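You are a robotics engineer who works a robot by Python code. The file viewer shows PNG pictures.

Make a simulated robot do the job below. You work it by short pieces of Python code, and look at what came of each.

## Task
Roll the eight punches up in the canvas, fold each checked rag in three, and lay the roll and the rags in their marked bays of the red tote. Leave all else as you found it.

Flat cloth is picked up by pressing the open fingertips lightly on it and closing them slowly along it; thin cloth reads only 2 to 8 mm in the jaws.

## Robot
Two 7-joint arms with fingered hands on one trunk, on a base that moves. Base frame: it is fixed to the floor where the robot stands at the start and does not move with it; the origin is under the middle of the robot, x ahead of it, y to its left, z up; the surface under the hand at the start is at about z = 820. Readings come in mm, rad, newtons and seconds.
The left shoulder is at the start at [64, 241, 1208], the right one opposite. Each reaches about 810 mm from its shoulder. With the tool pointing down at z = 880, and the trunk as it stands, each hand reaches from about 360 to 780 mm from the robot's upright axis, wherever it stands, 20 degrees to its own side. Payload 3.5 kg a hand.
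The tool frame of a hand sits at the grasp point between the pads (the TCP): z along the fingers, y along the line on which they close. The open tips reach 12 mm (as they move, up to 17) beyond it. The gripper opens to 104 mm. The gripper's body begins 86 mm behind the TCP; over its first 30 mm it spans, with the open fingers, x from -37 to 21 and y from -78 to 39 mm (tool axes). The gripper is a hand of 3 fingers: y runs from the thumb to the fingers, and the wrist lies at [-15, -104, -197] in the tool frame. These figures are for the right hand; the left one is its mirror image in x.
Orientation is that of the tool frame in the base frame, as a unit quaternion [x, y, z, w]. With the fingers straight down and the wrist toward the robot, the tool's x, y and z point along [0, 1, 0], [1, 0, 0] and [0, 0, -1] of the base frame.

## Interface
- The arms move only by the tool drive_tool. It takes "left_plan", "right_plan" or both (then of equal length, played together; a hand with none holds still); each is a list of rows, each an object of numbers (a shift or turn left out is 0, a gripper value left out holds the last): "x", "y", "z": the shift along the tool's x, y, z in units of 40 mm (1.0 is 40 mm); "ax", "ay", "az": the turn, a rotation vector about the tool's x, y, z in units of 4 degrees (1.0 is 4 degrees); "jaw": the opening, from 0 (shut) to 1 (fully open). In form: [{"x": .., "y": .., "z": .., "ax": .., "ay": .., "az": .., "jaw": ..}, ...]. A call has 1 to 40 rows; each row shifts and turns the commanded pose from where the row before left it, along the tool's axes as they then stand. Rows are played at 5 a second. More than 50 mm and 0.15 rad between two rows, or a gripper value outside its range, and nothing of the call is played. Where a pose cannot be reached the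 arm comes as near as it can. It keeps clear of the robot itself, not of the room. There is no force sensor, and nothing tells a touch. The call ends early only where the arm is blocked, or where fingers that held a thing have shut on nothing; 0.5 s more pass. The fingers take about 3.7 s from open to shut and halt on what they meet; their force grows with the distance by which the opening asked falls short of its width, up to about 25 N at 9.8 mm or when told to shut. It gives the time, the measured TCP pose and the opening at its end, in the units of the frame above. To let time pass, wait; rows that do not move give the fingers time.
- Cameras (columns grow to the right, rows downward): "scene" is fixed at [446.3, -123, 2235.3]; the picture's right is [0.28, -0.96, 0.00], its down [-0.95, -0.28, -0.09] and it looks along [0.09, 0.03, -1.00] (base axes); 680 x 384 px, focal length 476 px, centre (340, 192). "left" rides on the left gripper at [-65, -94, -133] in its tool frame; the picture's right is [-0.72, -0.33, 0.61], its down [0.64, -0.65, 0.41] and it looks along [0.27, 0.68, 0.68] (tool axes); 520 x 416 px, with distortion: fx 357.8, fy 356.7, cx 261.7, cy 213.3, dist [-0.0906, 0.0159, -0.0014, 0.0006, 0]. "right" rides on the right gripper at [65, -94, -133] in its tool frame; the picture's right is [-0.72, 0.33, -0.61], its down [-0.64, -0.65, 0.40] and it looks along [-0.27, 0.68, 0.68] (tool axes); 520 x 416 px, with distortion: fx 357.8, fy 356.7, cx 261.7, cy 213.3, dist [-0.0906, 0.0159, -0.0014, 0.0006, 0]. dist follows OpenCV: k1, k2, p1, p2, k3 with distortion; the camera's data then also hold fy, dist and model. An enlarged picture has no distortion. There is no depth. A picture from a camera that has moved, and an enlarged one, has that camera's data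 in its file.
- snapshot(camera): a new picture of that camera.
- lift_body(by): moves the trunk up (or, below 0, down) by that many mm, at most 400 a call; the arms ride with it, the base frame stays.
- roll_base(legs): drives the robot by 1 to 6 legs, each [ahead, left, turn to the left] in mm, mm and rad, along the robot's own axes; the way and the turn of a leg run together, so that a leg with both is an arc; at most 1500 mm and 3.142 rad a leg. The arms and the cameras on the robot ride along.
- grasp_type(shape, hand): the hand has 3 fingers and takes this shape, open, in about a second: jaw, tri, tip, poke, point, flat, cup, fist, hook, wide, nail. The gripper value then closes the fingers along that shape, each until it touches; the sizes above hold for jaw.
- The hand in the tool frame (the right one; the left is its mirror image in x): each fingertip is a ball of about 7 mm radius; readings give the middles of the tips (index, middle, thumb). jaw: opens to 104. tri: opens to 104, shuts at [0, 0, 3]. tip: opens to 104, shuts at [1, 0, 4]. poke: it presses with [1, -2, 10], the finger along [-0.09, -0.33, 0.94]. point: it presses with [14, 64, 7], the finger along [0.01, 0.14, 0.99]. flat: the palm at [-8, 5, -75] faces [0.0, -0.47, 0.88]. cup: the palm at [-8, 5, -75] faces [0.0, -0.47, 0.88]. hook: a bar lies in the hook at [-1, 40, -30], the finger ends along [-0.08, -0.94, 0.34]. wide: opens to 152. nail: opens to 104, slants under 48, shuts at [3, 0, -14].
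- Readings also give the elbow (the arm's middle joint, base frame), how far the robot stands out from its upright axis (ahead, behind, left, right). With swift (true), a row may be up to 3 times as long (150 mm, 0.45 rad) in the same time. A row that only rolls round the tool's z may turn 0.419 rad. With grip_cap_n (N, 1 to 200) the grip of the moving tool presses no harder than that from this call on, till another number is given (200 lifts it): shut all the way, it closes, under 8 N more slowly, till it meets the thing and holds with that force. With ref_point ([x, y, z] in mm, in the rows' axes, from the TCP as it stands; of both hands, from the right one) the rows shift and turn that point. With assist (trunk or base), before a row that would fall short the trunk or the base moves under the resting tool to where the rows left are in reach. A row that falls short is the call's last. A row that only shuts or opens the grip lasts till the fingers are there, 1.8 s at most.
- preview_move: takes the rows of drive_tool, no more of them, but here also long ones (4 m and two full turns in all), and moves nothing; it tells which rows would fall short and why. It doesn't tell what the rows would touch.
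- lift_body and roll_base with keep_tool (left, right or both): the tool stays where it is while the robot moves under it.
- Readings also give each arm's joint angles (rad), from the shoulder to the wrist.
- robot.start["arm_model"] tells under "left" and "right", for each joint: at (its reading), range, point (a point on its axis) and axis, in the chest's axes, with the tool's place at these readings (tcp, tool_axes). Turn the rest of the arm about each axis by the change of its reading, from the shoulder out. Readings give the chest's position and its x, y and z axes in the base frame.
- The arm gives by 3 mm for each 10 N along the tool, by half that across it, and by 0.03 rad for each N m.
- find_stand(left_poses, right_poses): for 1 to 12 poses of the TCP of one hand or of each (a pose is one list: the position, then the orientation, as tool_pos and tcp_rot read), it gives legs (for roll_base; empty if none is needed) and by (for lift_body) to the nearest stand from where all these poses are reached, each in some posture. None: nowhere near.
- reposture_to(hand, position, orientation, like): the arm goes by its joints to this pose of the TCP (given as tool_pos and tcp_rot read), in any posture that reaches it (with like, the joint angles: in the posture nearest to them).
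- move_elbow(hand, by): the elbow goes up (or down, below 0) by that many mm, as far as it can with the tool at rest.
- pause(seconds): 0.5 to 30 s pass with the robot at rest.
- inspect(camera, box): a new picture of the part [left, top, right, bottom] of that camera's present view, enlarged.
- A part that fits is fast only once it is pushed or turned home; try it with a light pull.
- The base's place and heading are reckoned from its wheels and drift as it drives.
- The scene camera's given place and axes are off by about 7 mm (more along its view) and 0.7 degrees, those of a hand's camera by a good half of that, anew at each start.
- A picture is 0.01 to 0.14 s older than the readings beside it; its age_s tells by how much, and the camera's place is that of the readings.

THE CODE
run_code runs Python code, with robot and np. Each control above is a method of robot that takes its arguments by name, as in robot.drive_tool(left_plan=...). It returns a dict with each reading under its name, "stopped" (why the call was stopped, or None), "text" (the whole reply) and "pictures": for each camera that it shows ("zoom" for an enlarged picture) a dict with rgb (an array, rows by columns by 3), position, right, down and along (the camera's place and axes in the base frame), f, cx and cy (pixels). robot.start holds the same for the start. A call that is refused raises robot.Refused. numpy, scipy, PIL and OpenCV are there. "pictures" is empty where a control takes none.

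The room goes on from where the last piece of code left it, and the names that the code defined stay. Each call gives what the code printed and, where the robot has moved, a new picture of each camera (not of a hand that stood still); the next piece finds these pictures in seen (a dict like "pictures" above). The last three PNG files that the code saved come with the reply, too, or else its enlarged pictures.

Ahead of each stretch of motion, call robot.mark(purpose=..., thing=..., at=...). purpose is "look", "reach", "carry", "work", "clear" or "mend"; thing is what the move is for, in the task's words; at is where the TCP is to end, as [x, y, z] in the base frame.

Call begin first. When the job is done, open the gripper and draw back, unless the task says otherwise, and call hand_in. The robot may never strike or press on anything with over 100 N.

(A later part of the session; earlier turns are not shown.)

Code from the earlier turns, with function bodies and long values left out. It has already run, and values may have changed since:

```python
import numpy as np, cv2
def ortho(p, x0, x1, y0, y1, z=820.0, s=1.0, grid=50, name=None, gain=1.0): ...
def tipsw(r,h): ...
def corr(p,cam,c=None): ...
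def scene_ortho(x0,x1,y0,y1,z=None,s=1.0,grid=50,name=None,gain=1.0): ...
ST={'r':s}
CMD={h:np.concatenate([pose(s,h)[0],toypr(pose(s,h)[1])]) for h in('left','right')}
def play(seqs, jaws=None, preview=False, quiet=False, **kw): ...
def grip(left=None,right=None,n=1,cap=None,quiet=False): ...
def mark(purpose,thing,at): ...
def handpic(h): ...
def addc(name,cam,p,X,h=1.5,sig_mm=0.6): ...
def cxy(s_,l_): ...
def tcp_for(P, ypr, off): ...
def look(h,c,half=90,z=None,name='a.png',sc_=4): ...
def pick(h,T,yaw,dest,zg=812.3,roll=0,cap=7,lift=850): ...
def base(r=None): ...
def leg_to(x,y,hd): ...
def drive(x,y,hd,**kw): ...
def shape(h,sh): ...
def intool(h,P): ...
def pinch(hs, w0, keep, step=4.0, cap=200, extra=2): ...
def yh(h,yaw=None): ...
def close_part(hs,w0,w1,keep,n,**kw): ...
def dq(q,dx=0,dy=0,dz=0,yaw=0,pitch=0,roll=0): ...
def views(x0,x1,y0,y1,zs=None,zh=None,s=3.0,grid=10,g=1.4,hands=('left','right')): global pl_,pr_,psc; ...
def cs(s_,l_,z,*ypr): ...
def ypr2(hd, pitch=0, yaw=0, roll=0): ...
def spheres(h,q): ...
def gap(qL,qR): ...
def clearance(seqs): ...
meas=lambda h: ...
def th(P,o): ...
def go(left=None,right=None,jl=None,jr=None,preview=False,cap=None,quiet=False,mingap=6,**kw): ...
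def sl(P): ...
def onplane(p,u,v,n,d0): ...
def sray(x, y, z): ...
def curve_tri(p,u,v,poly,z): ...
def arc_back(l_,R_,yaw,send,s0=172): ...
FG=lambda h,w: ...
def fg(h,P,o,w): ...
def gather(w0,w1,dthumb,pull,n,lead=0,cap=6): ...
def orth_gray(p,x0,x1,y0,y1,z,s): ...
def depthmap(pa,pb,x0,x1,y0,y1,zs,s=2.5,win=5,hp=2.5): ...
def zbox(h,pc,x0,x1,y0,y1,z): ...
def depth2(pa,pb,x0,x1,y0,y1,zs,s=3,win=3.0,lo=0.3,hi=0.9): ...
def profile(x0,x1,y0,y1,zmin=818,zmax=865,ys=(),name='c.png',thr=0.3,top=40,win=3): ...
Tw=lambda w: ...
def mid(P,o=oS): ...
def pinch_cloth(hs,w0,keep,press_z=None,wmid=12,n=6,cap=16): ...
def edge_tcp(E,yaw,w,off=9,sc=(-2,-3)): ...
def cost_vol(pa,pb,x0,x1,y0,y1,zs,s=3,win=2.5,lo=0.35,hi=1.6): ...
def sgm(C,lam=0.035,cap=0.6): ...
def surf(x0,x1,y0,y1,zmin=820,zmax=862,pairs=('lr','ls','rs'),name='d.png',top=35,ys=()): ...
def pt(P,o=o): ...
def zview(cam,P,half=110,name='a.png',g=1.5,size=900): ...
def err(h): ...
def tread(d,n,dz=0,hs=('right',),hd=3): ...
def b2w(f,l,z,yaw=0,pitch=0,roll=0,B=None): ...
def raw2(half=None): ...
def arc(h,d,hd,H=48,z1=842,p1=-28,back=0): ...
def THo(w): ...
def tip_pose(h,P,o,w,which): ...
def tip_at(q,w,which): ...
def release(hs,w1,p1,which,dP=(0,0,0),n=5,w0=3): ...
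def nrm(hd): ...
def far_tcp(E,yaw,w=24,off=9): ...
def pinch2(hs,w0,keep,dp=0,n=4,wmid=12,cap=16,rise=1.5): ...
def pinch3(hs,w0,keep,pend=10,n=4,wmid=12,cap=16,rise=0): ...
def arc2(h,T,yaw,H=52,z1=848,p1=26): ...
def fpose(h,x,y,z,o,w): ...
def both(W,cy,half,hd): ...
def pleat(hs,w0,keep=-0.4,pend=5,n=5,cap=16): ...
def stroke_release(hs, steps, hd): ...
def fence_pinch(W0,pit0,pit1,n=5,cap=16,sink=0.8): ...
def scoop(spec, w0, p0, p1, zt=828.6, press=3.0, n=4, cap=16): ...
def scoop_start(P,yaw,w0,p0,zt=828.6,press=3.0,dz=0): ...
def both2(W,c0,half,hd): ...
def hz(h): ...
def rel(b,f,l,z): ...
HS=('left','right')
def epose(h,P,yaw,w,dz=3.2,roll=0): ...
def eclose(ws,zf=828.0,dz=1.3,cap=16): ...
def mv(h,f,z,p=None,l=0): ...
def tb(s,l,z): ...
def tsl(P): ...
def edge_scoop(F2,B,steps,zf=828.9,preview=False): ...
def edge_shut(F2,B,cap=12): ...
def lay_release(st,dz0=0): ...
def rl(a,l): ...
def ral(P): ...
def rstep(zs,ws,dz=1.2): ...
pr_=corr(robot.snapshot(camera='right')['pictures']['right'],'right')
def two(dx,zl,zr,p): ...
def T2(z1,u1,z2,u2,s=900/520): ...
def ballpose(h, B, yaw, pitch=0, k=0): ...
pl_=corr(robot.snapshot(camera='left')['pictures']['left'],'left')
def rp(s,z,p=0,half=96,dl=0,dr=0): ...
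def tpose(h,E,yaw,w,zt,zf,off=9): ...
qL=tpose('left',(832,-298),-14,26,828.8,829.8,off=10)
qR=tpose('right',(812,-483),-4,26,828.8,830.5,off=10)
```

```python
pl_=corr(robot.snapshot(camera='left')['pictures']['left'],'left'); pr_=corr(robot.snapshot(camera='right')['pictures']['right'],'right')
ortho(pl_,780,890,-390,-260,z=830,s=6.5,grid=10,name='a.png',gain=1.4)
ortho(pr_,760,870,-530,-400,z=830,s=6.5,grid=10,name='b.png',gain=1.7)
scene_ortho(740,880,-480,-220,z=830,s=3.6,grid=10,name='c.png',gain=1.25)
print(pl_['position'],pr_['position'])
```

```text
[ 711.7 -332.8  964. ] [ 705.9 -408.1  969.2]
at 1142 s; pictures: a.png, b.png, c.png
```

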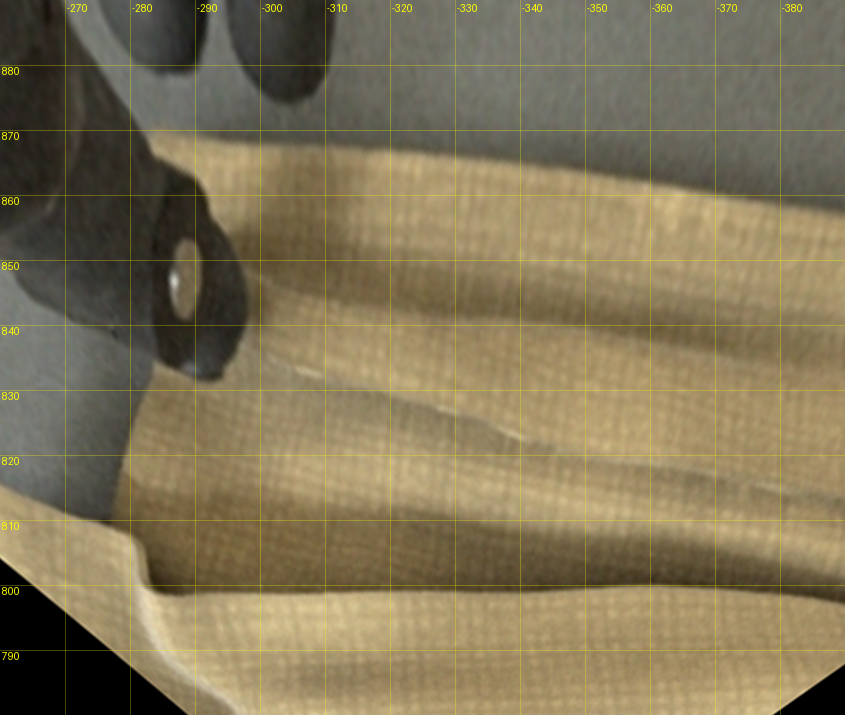

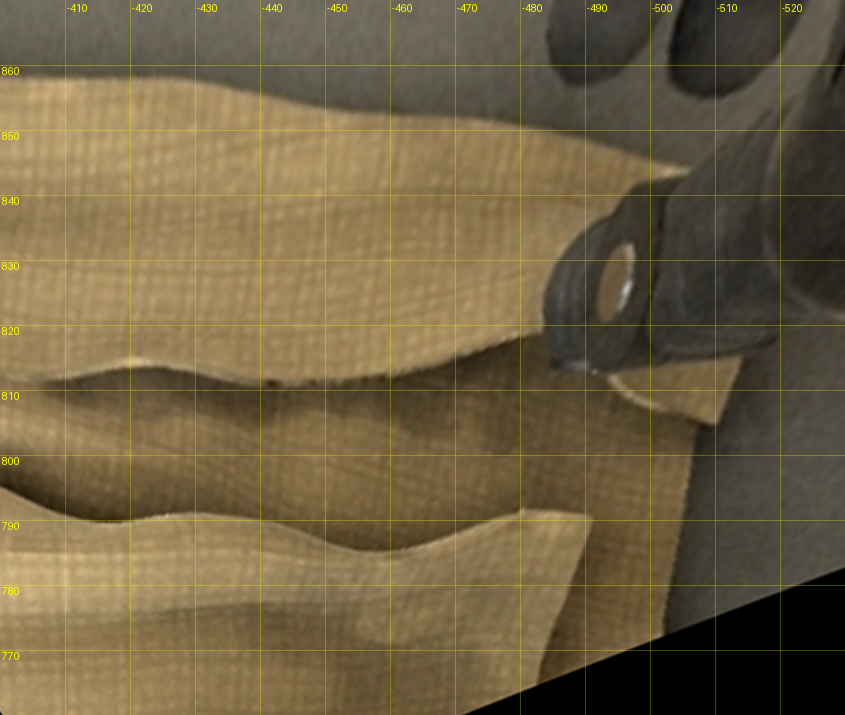

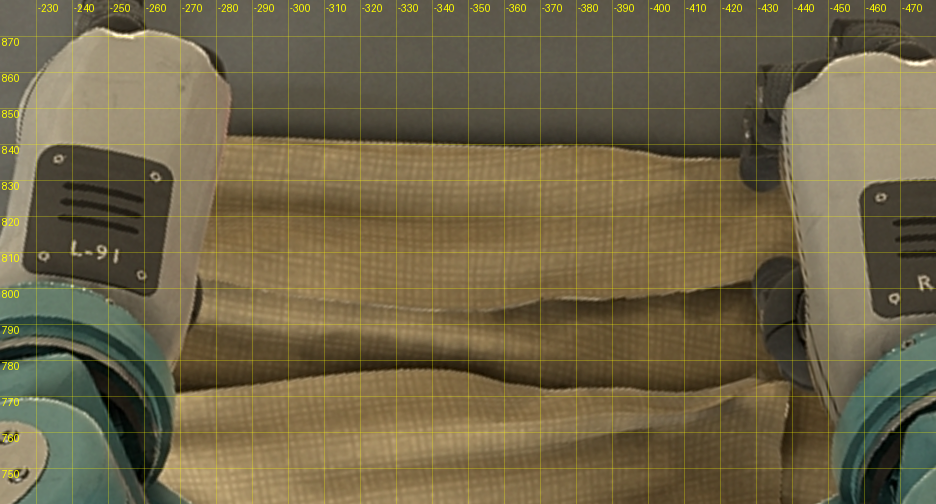

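```python
n_=nrm(-2); E=np.array([815,-478.]); o=(-2,20,0); w=24
P=[tip_pose('right',[*(E+n_*a),z],o,w,'t') for a,z in((-11,843),(-12,830.3),(2,830.3))]
print(np.round(P,1))
go(right=P,jr=w,v=7,v0=4,v1=3,blend=3,quiet=True)
print(np.round(tipsw(ST['r'],'right'),1).tolist(),np.round(err('right'),1))
zview('right',ST['r']['right_tool_pos'],90,'b.png',g=1.8,size=700);
```

```text
[[ 821.  -478.2  851.8   -2.    20.     0. ]
 [ 820.  -478.2  839.1   -2.    20.     0. ]
 [ 834.  -478.7  839.1   -2.    20.     0. ]]
[[852.9, -473.2, 842.8], [852.7, -489.2, 842.8], [816.8, -477.4, 830.4]] [-0.2  0.6  0.7]
right [np.float64(167.58572724868827), np.float64(212.20652821217743), np.float64(347.5857272486883), np.float64(356.20652821217743)] (417, 520, 3) 1.3461538461538463
at 1145 s; pictures: scene, right, b.png
```

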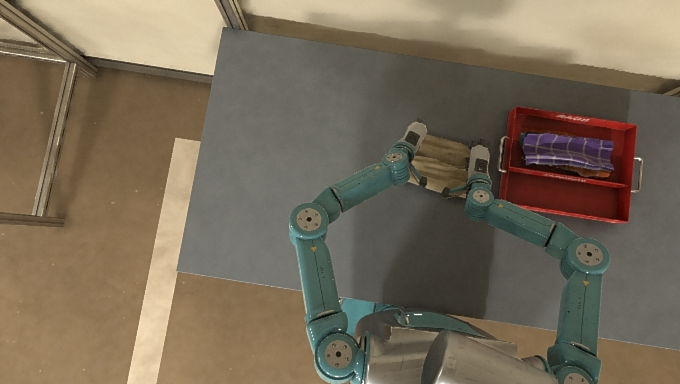

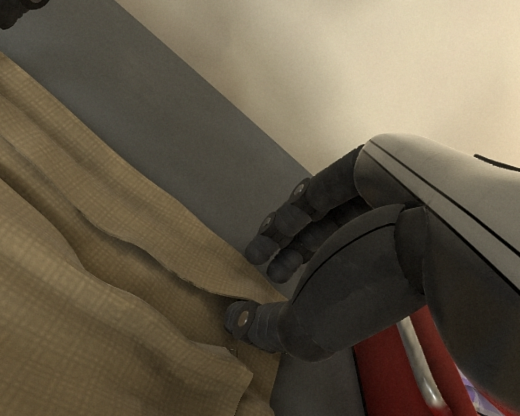

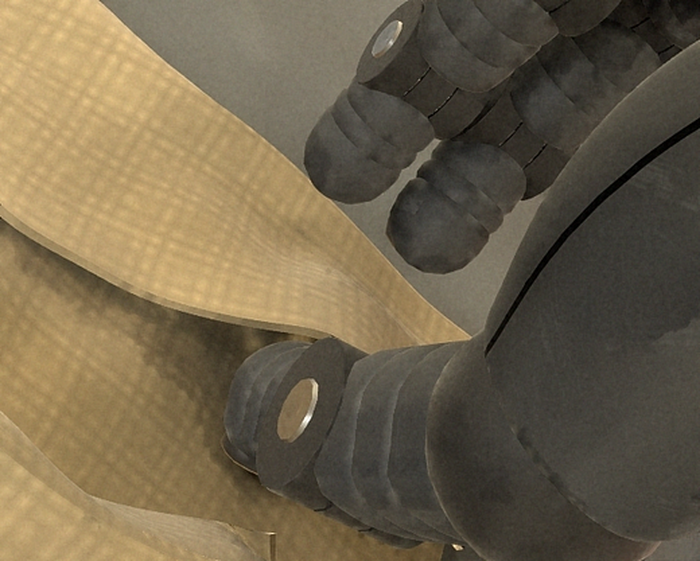

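```python
T0=tip_at(CMD['right'],24,'t')
S=np.array([tip_pose('right',T0+[0.5*k,0,0.6*k],(-2,20-1.5*k,0),w_,'t') for k,w_ in((1,20),(2,16),(3,12),(4,6),(4,2),(4,2))])
play({'right':S},{'right':{0:20,1:16,2:12,3:0}},quiet=True,grip_cap_n=20)
print(ST['r']['right_fingertips'])
mark('work','roll punches in canvas',(822,-480,872))
go(right=[(823,-479,872,-2,10,0)],v=8)
print(ST['r']['right_fingertips'])
raw2(110)
```

```text
[[6.1, 5.2, 5.1], [-10.6, 4.8, 4.3], [-0.1, -7.7, 4.3]]
R t 1147.8 pos [ 823.9 -479.   871.7] ypr [-1.9 10.2 -0.2] err [ 0.9  0.  -0.3] w 0.0 el [581.0, -736.0, 1128.0] q [1.43, 0.38, -1.73, 1.51, 0.47, -1.2, 1.59]
[[6.9, 1.8, 3.8], [-12.0, 2.6, 4.4], [-1.0, -5.1, 3.2]]
left [np.float64(161.5611010616061), np.float64(194.90185013330995), np.float64(381.5611010616061), np.float64(370.90185013330995)] (417, 520, 3) 1.3461538461538463
right [np.float64(147.8778155763905), np.float64(196.20580050825043), np.float64(367.8778155763905), np.float64(372.20580050825043)] (417, 520, 3) 1.3461538461538463
at 1148 s; pictures: scene, right, a.png, b.png
```

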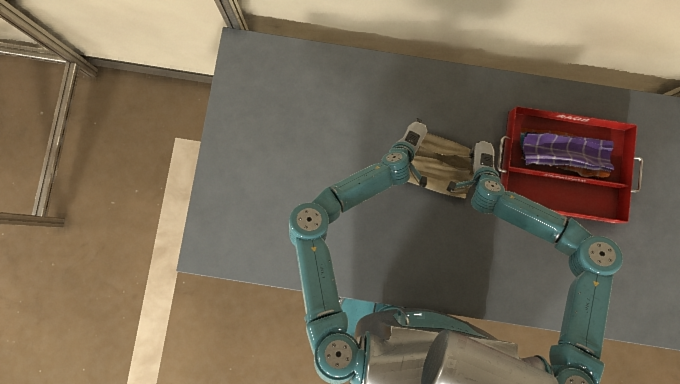

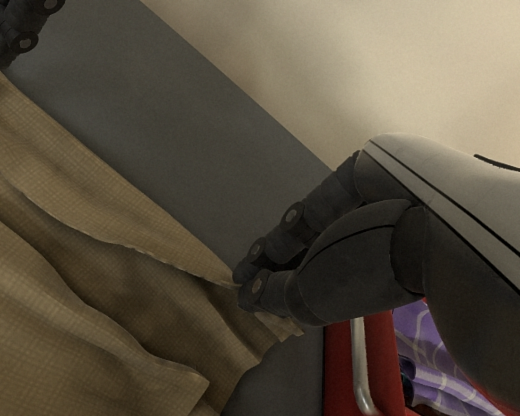

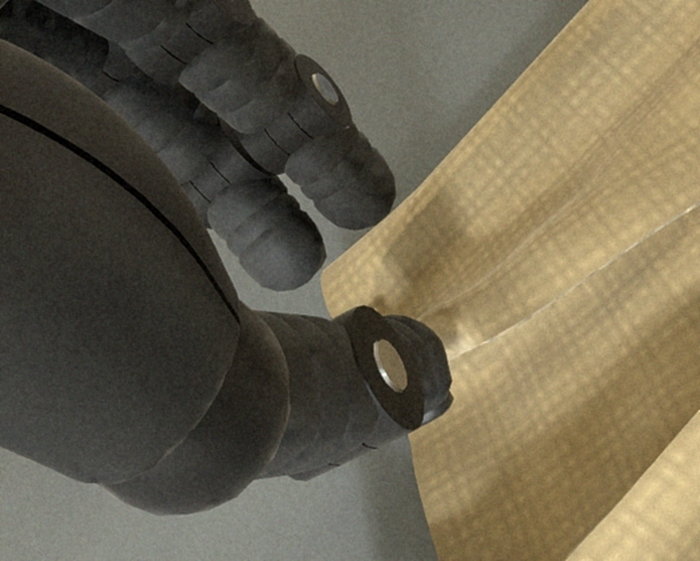

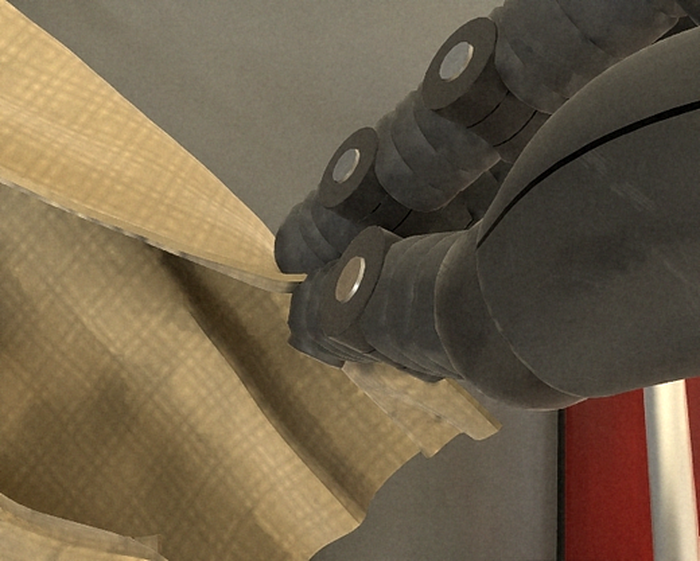

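```python
go(left=[(826,-298,868,-14,14,0)],right=[(816,-484,908,-2,8,0)],jl=24,v=8)
print(ST['r']['right_fingertips'])
views(760,900,-520,-260,zs=832,zh=832,s=3.6)
zview('left',(830,-310,832),90,'c.png',g=1.5,size=800);
```

```text
L t 1149.5 pos [ 825.9 -296.1  867.3] ypr [-13.8  14.1   0.1] err [-0.1  1.9 -0.7] w 23.2 el [497.0, -50.0, 1103.0] q [1.31, 0.52, -1.57, 1.48, 0.46, -0.74, 1.1]
R t 1149.5 pos [ 816.5 -484.8  907.2] ypr [-1.9  8.2 -0.3] err [ 0.5 -0.8 -0.8] w 0.0 el [584.1, -749.0, 1150.0] q [1.5, 0.42, -1.7, 1.6, 0.58, -1.26, 1.55]
[[6.9, 1.8, 3.8], [-12.0, 2.6, 4.4], [-1.0, -5.1, 3.2]]
[ 691.5 -328.8  972.8] [ 702.7 -413.2 1028.9]
left [np.float64(239.18527269446184), np.float64(217.00708136471815), np.float64(419.18527269446184), np.float64(361.00708136471815)] (417, 520, 3) 1.5384615384615385
at 1149 s; pictures: scene, right, left, a.png, b.png, c.png
```

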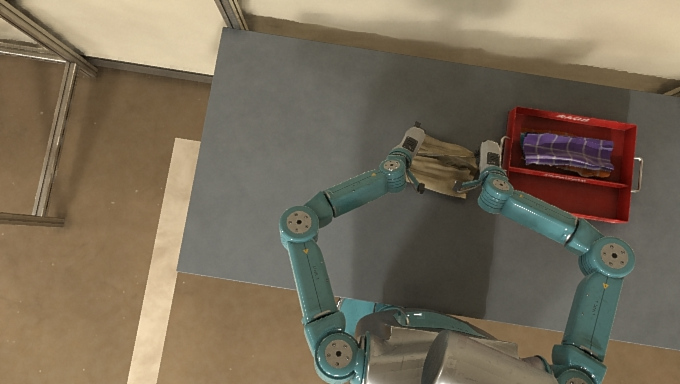

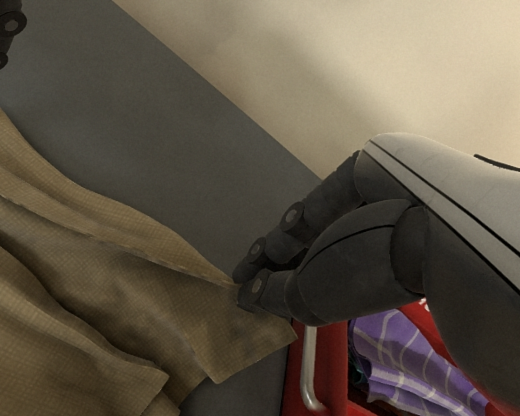

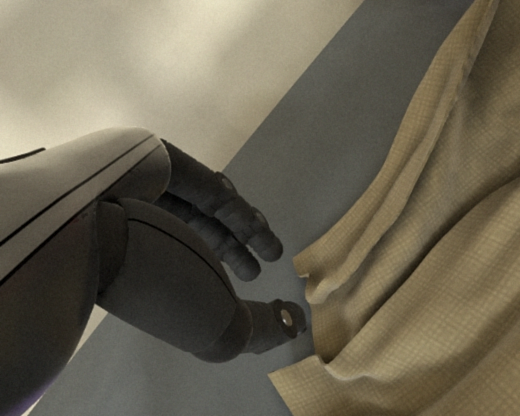

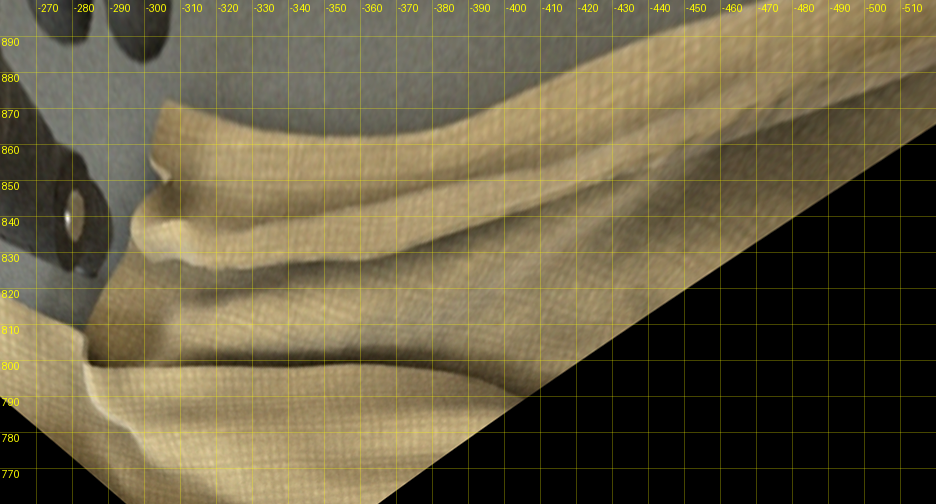

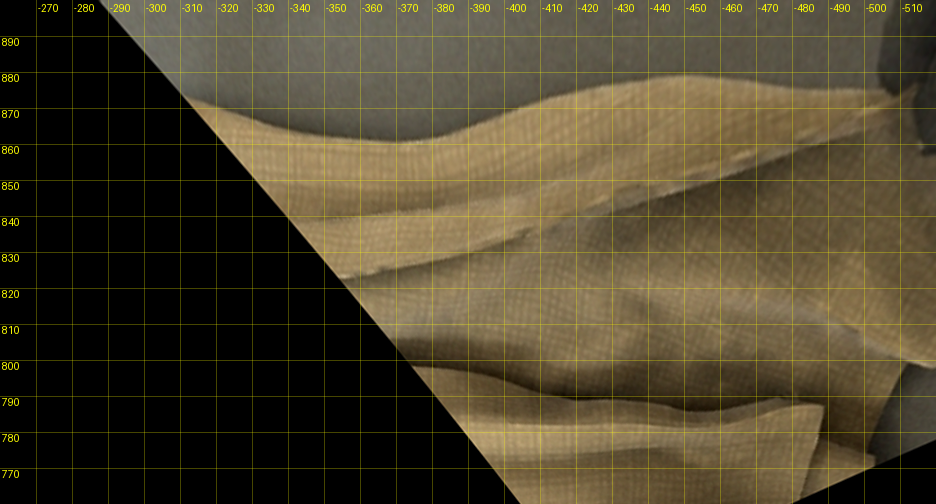

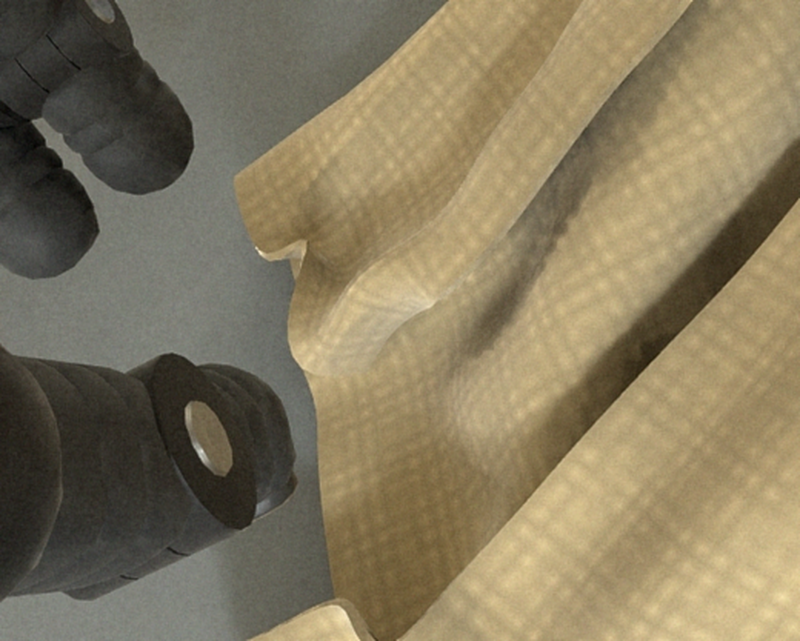

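```python
zl=zview('left',(830,-310,832),70,'b.png',g=1.5)
print(gap(np.array([826,-316,845,-16,12,0.]),CMD['right']))
go(left=[(820,-316,862,-16,12,0)],v=8)
zl2=zview('left',(830,-310,832),70,'a.png',g=1.5)
```

```text
left [np.float64(259.18527269446184), np.float64(233.00708136471815), np.float64(399.18527269446184), np.float64(345.00708136471815)] (417, 520, 3) 1.7307692307692308
(np.float64(58.4), (np.int64(0), np.int64(0)))
L t 1150.5 pos [ 819.6 -314.1  860.8] ypr [-16.1  12.    0.1] err [-0.4  1.9 -1.2] w 23.2 el [505.0, -61.0, 1108.0] q [1.34, 0.48, -1.62, 1.46, 0.52, -0.74, 1.07]
left [np.float64(223.76213890335208), np.float64(244.6974321583849), np.float64(363.7621389033521), np.float64(356.6974321583849)] (417, 520, 3) 1.7307692307692308
at 1151 s; pictures: scene, left, b.png, a.png
```

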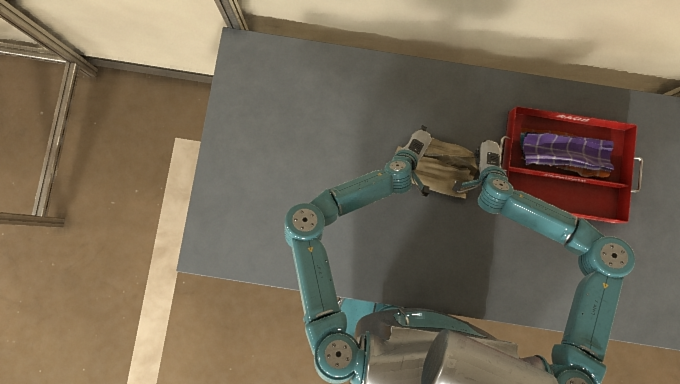

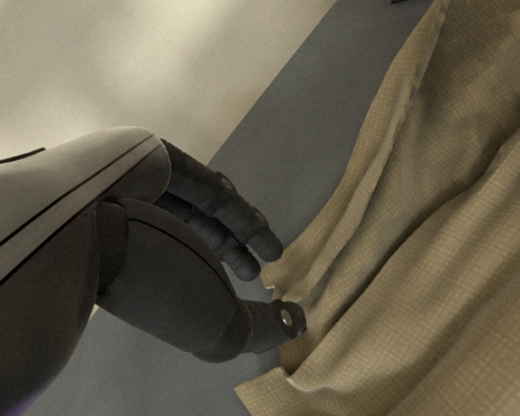

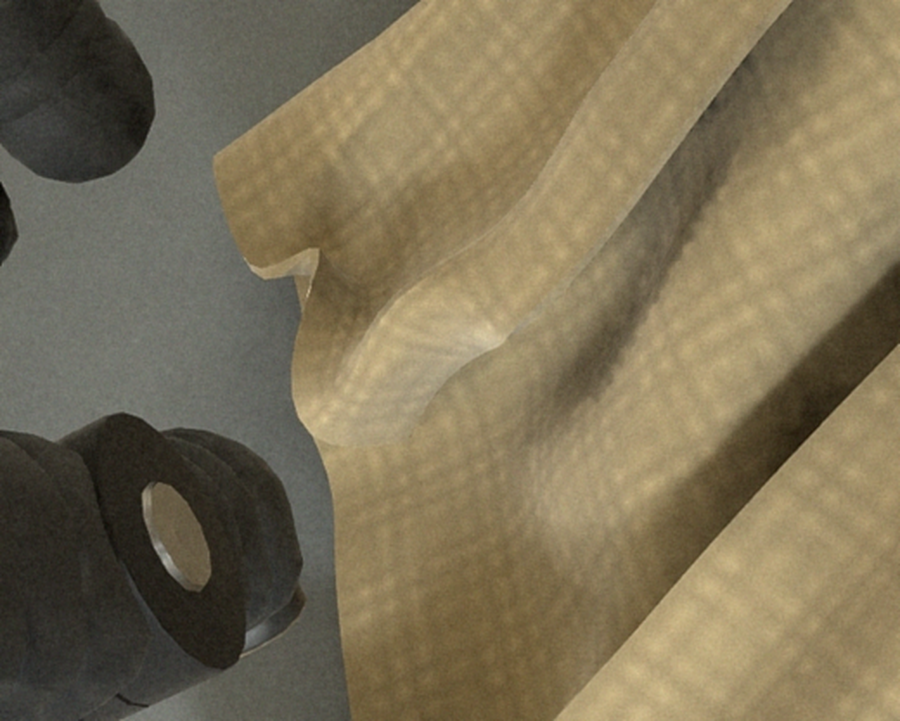

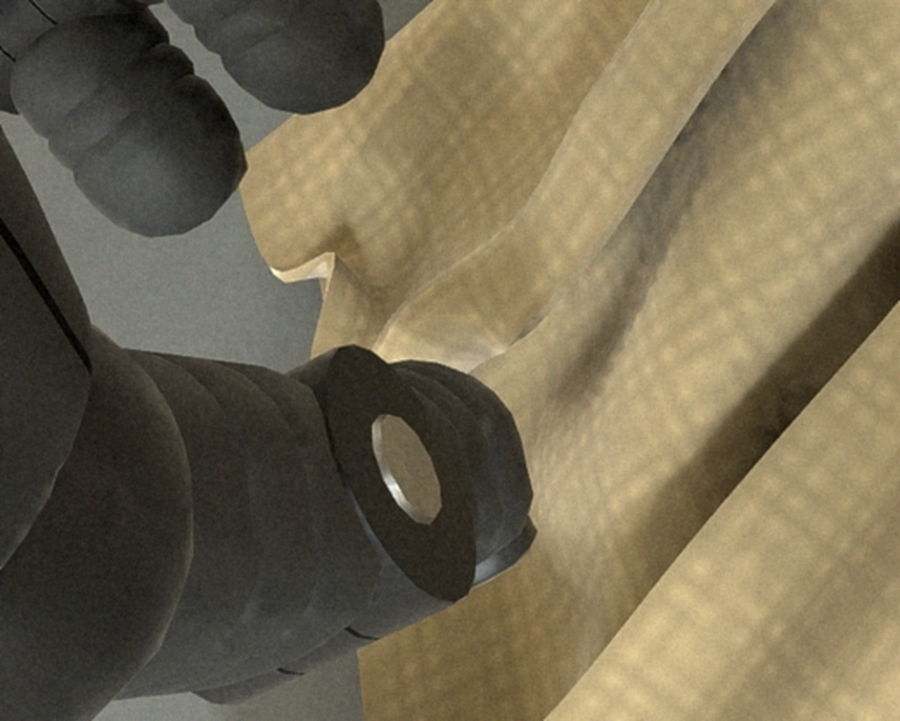

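```python
print('kink',T2(zl,(504,343),zl2,(507,350)),'side kink',T2(zl,(319,250),zl2,(334,254)),'side2',T2(zl,(262,276),zl2,(284,281)),'crest',T2(zl,(510,210),zl2,(526,208)),'dark',T2(zl,(715,100),zl2,(702,98)))
```

```text
kink (array([ 824.3, -314.5,  833.3]), [0.1, 0.1]) side kink (array([ 847.2, -308.4,  834.9]), [0.1, 0.1]) side2 (array([ 853.5, -302.3,  832.4]), [0.0, 0.0]) crest (array([ 847.3, -322.4,  820.2]), [0.1, 0.1]) dark (array([ 826.8, -341.4,  831.8]), [0.2, 0.2])
at 1151 s; pictures: none, as the robot has not moved
```

```python
n_=nrm(-14); E=np.array([823,-320.]); w=30; o=(-14,11,0)
P=[tip_pose('left',[*(E+n_*a),z],o,w,'t') for a,z in((-8,845),(-8,830),(-14,829.5))]
go(left=P,jl=w,v=6,v0=4,v1=3,blend=2,quiet=True)
print(np.round(tipsw(ST['r'],'left'),1).tolist(),np.round(err('left'),1))
T0=tip_at(CMD['left'],w,'t')
S=np.array([tip_pose('left',T0+[n_[0]*a,n_[1]*a,dz],(-14,p,0),w_,'t') for a,dz,p,w_ in((0,0,11,25),(0,0.3,11,20),(1,1,11,16),(2,2,11,12))])
play({'left':S},{'left':{0:25,1:20,2:16,3:12}},quiet=True,grip_cap_n=20)
print(np.round(tipsw(ST['r'],'left'),1).tolist(),np.round(err('left'),1))
zview('left',ST['r']['left_tool_pos'],90,'a.png',g=1.5,size=800);
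```

```text
[[850.4, -330.8, 838.0], [855.5, -314.4, 837.2], [810.5, -315.2, 830.8]] [0.6 1.9 0.7]
[[832.3, -326.7, 834.3], [835.5, -310.8, 836.1], [818.9, -319.1, 834.8]] [ 0.3  1.3 -0.7]
left [np.float64(181.62526304644194), np.float64(211.06823854534946), np.float64(361.62526304644194), np.float64(355.06823854534946)] (417, 520, 3) 1.5384615384615385
at 1154 s; pictures: scene, left, a.png
```

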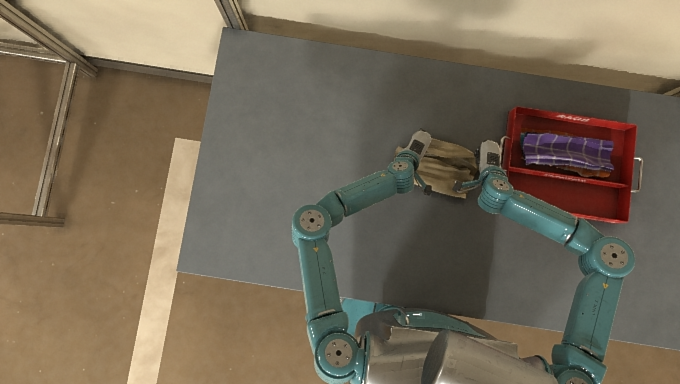

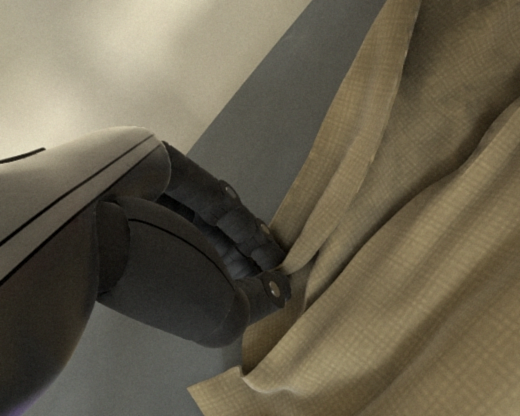

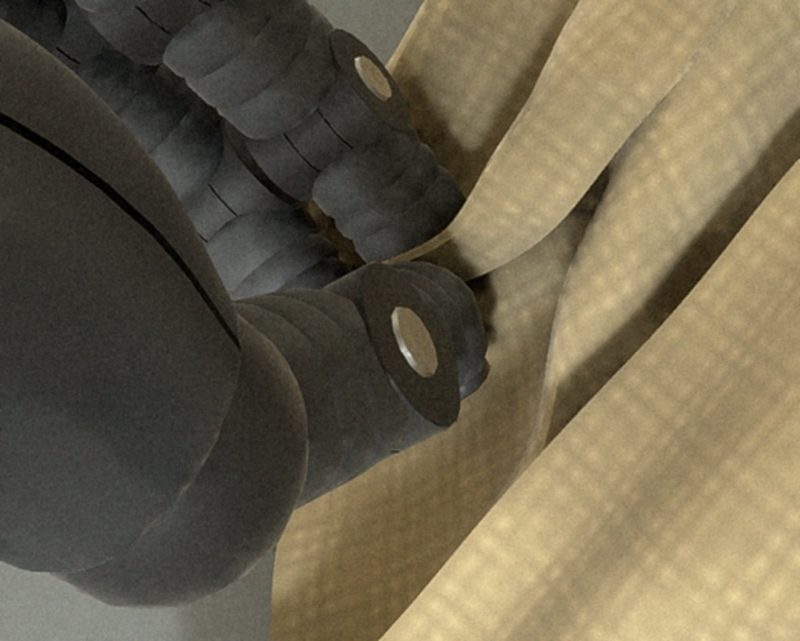

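```python
grip(left=0,n=2,cap=20,quiet=True); print(ST['r']['left_fingertips'])
go(left=[dq(CMD['left'],0,3,18),(826,-312,885,-14,8,0)],v=8)
for h in HS: print(ST['r'][h+'_fingertips'])
raw2(130)
```

```text
[[-7.3, 8.7, 4.9], [11.5, 4.4, 2.1], [-2.0, -4.7, 0.5]]
L t 1156.5 pos [ 825.9 -311.   884.2] ypr [-14.2   8.3  -0.2] err [-0.1  1.  -0.8] w 4.2 el [514.0, -66.0, 1127.0] q [1.41, 0.46, -1.62, 1.43, 0.69, -0.81, 1.0]
[[-7.3, 8.7, 4.9], [11.3, 4.0, 1.0], [-2.0, -4.7, 0.5]]
[[6.9, 1.8, 3.8], [-12.0, 2.6, 4.4], [-1.0, -5.1, 3.2]]
left [np.float64(141.90983823591012), np.float64(178.89715125373715), np.float64(401.9098382359101), np.float64(386.89715125373715)] (417, 520, 3) 1.3461538461538463
right [np.float64(128.15513188167728), np.float64(180.25542005283103), np.float64(388.1551318816773), np.float64(388.255420052831)] (417, 520, 3) 1.3461538461538463
at 1157 s; pictures: scene, left, a.png, b.png
```

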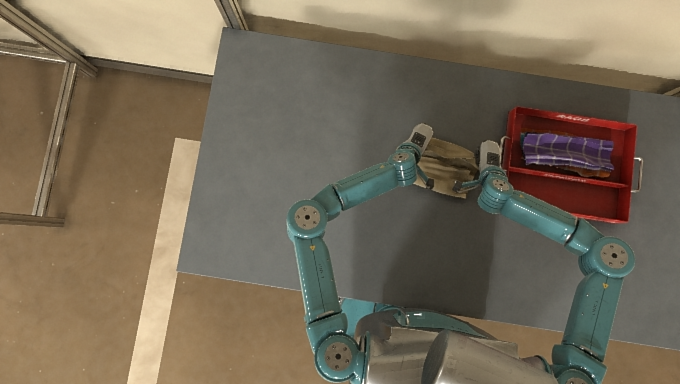

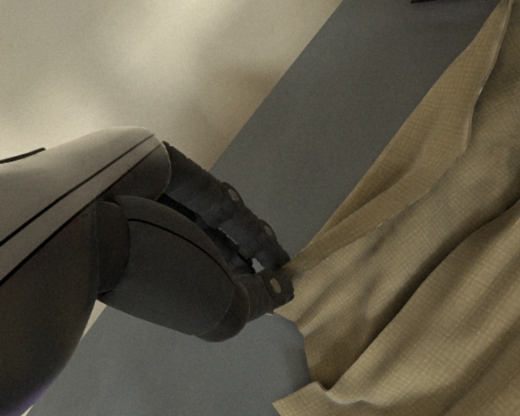

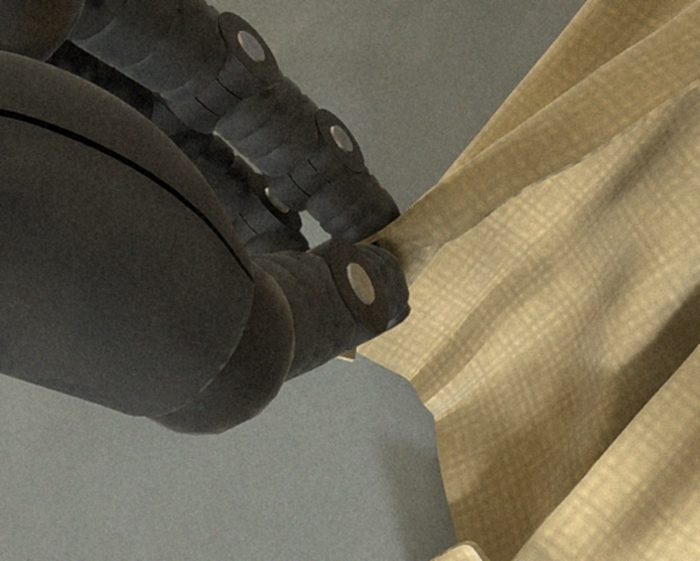

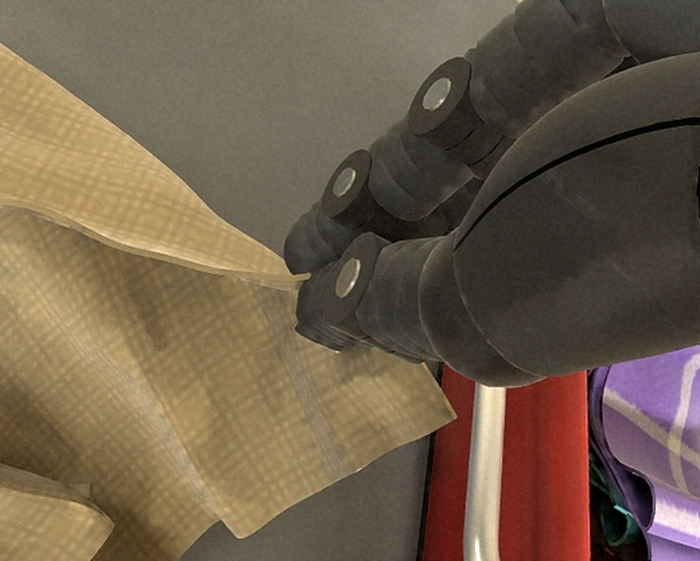

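```python
mark('work','roll punches in canvas',(790,-298,936))
go(left=[(815,-305,918,-13,5,0),(788,-298,936,-12,2,0)],right=[(805,-482,920,-2,5,0),(780,-477,927,-2,2,0)],v=9,v0=4,v1=3,cap=22)
for h in HS: print(ST['r'][h+'_fingertips'])
views(660,900,-540,-220,zs=835,zh=835,s=3.0)
```

```text
L t 1158.8 pos [ 787.8 -297.   934.9] ypr [-11.8   2.   -0.3] err [-0.2  1.  -1.1] w 2.0 el [509.0, -41.0, 1159.0] q [1.52, 0.55, -1.58, 1.63, 0.87, -1.03, 0.97]
R t 1158.8 pos [ 780.6 -477.6  926.7] ypr [-1.9  2.  -0. ] err [ 0.6 -0.6 -0.3] w 0.0 el [585.0, -753.0, 1160.0] q [1.54, 0.44, -1.65, 1.7, 0.72, -1.36, 1.52]
[[-10.2, 6.6, 4.3], [10.7, 2.6, 1.7], [-1.8, -3.1, 1.2]]
[[6.9, 1.8, 3.8], [-6.7, 3.6, 4.3], [0.2, -5.9, 4.7]]
[ 679.3 -338.7 1064.5] [ 680.6 -406.7 1060.3]
at 1159 s; pictures: scene, right, left, c.png, a.png, b.png
```

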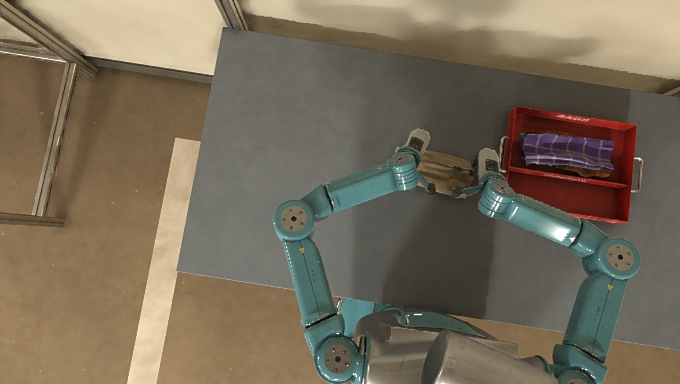

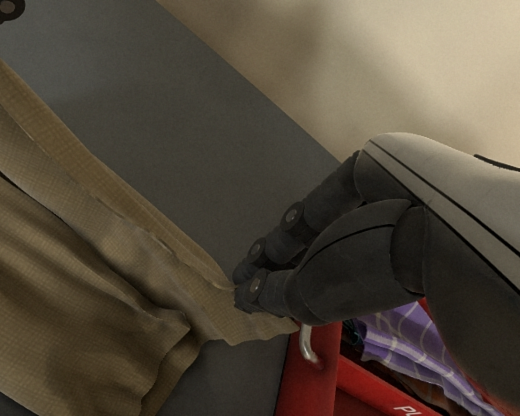

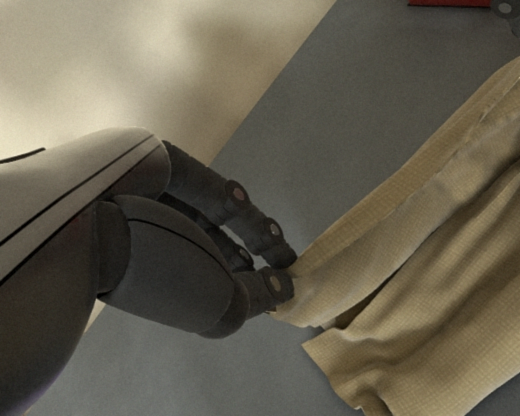

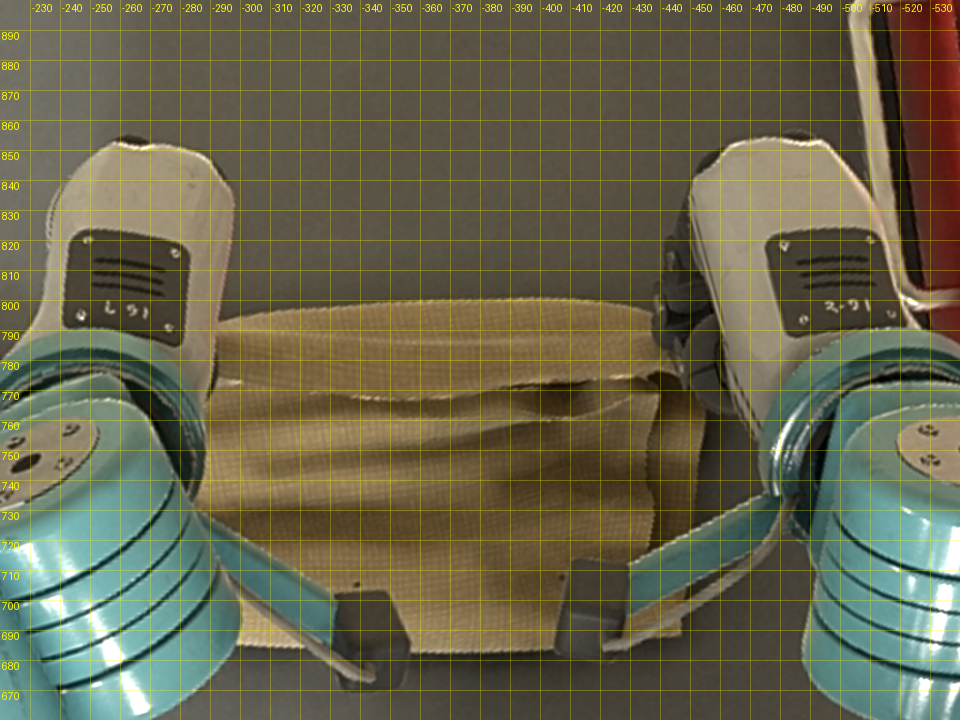

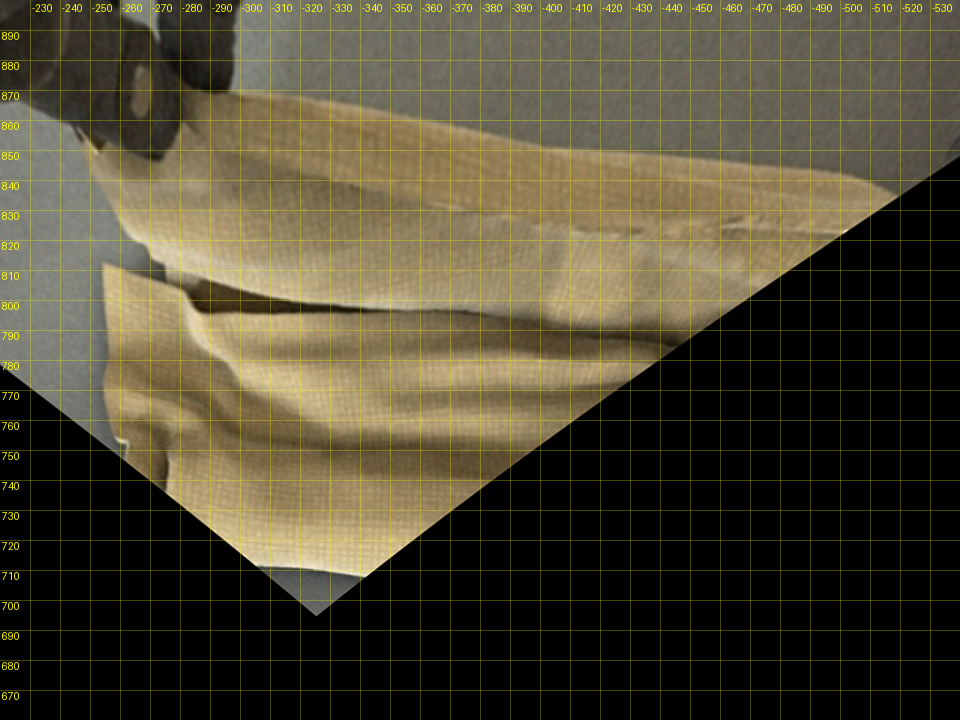

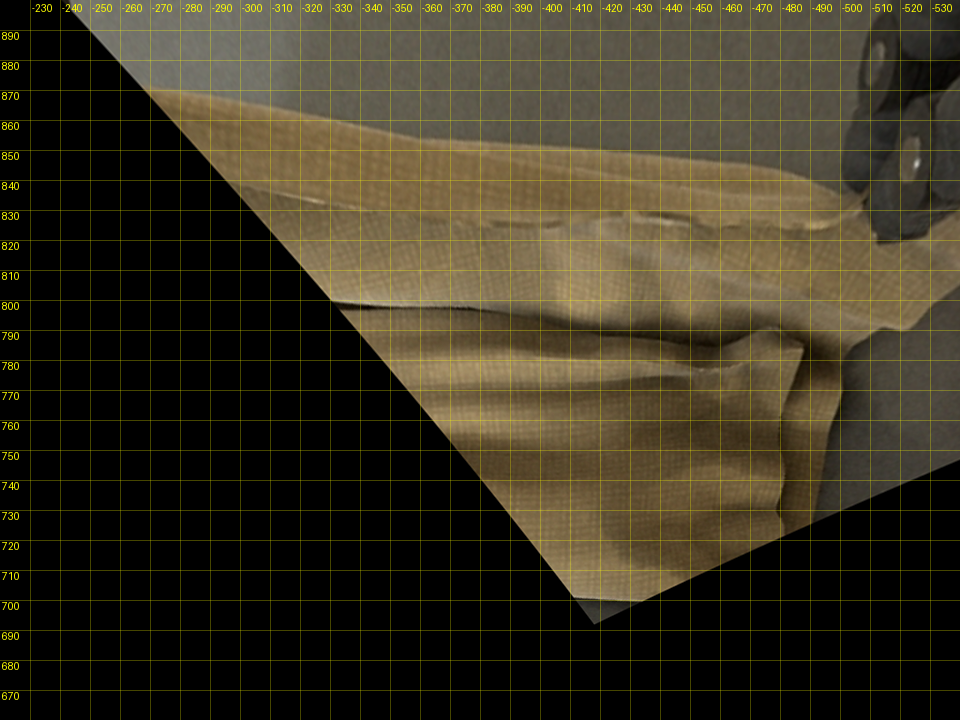

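```python
mark('work','roll punches in canvas',(718,-288,936))
go(left=[(745,-292,940,-12,0,0),(716,-288,937,-12,-2,0)],right=[(738,-471,931,-2,0,0),(710,-467,928,-2,-2,0)],v=7,v0=4,v1=3,cap=22)
for h in HS: print(ST['r'][h+'_fingertips'])
views(640,880,-540,-220,zs=835,zh=835,s=3.0)
```

```text
L t 1161.4 pos [ 716.5 -286.8  936.2] ypr [-12.   -2.   -0.3] err [ 0.5  1.2 -0.8] w 1.8 el [487.0, -9.0, 1164.0] q [1.52, 0.68, -1.6, 1.91, 0.87, -1.15, 1.08]
R t 1161.4 pos [ 710.6 -467.5  928. ] ypr [-1.9 -1.9  0.1] err [ 0.6 -0.5  0. ] w 0.0 el [583.0, -756.0, 1159.0] q [1.53, 0.45, -1.65, 1.91, 0.77, -1.52, 1.65]
[[-10.2, 6.6, 4.3], [10.7, 2.6, 1.7], [-1.8, -3.1, 1.2]]
[[6.9, 1.8, 3.8], [-6.7, 3.6, 4.3], [0.2, -5.9, 4.7]]
[ 617.  -329.9 1072.2] [ 620.2 -397.2 1068.6]
at 1162 s; pictures: scene, right, left, c.png, a.png, b.png
```

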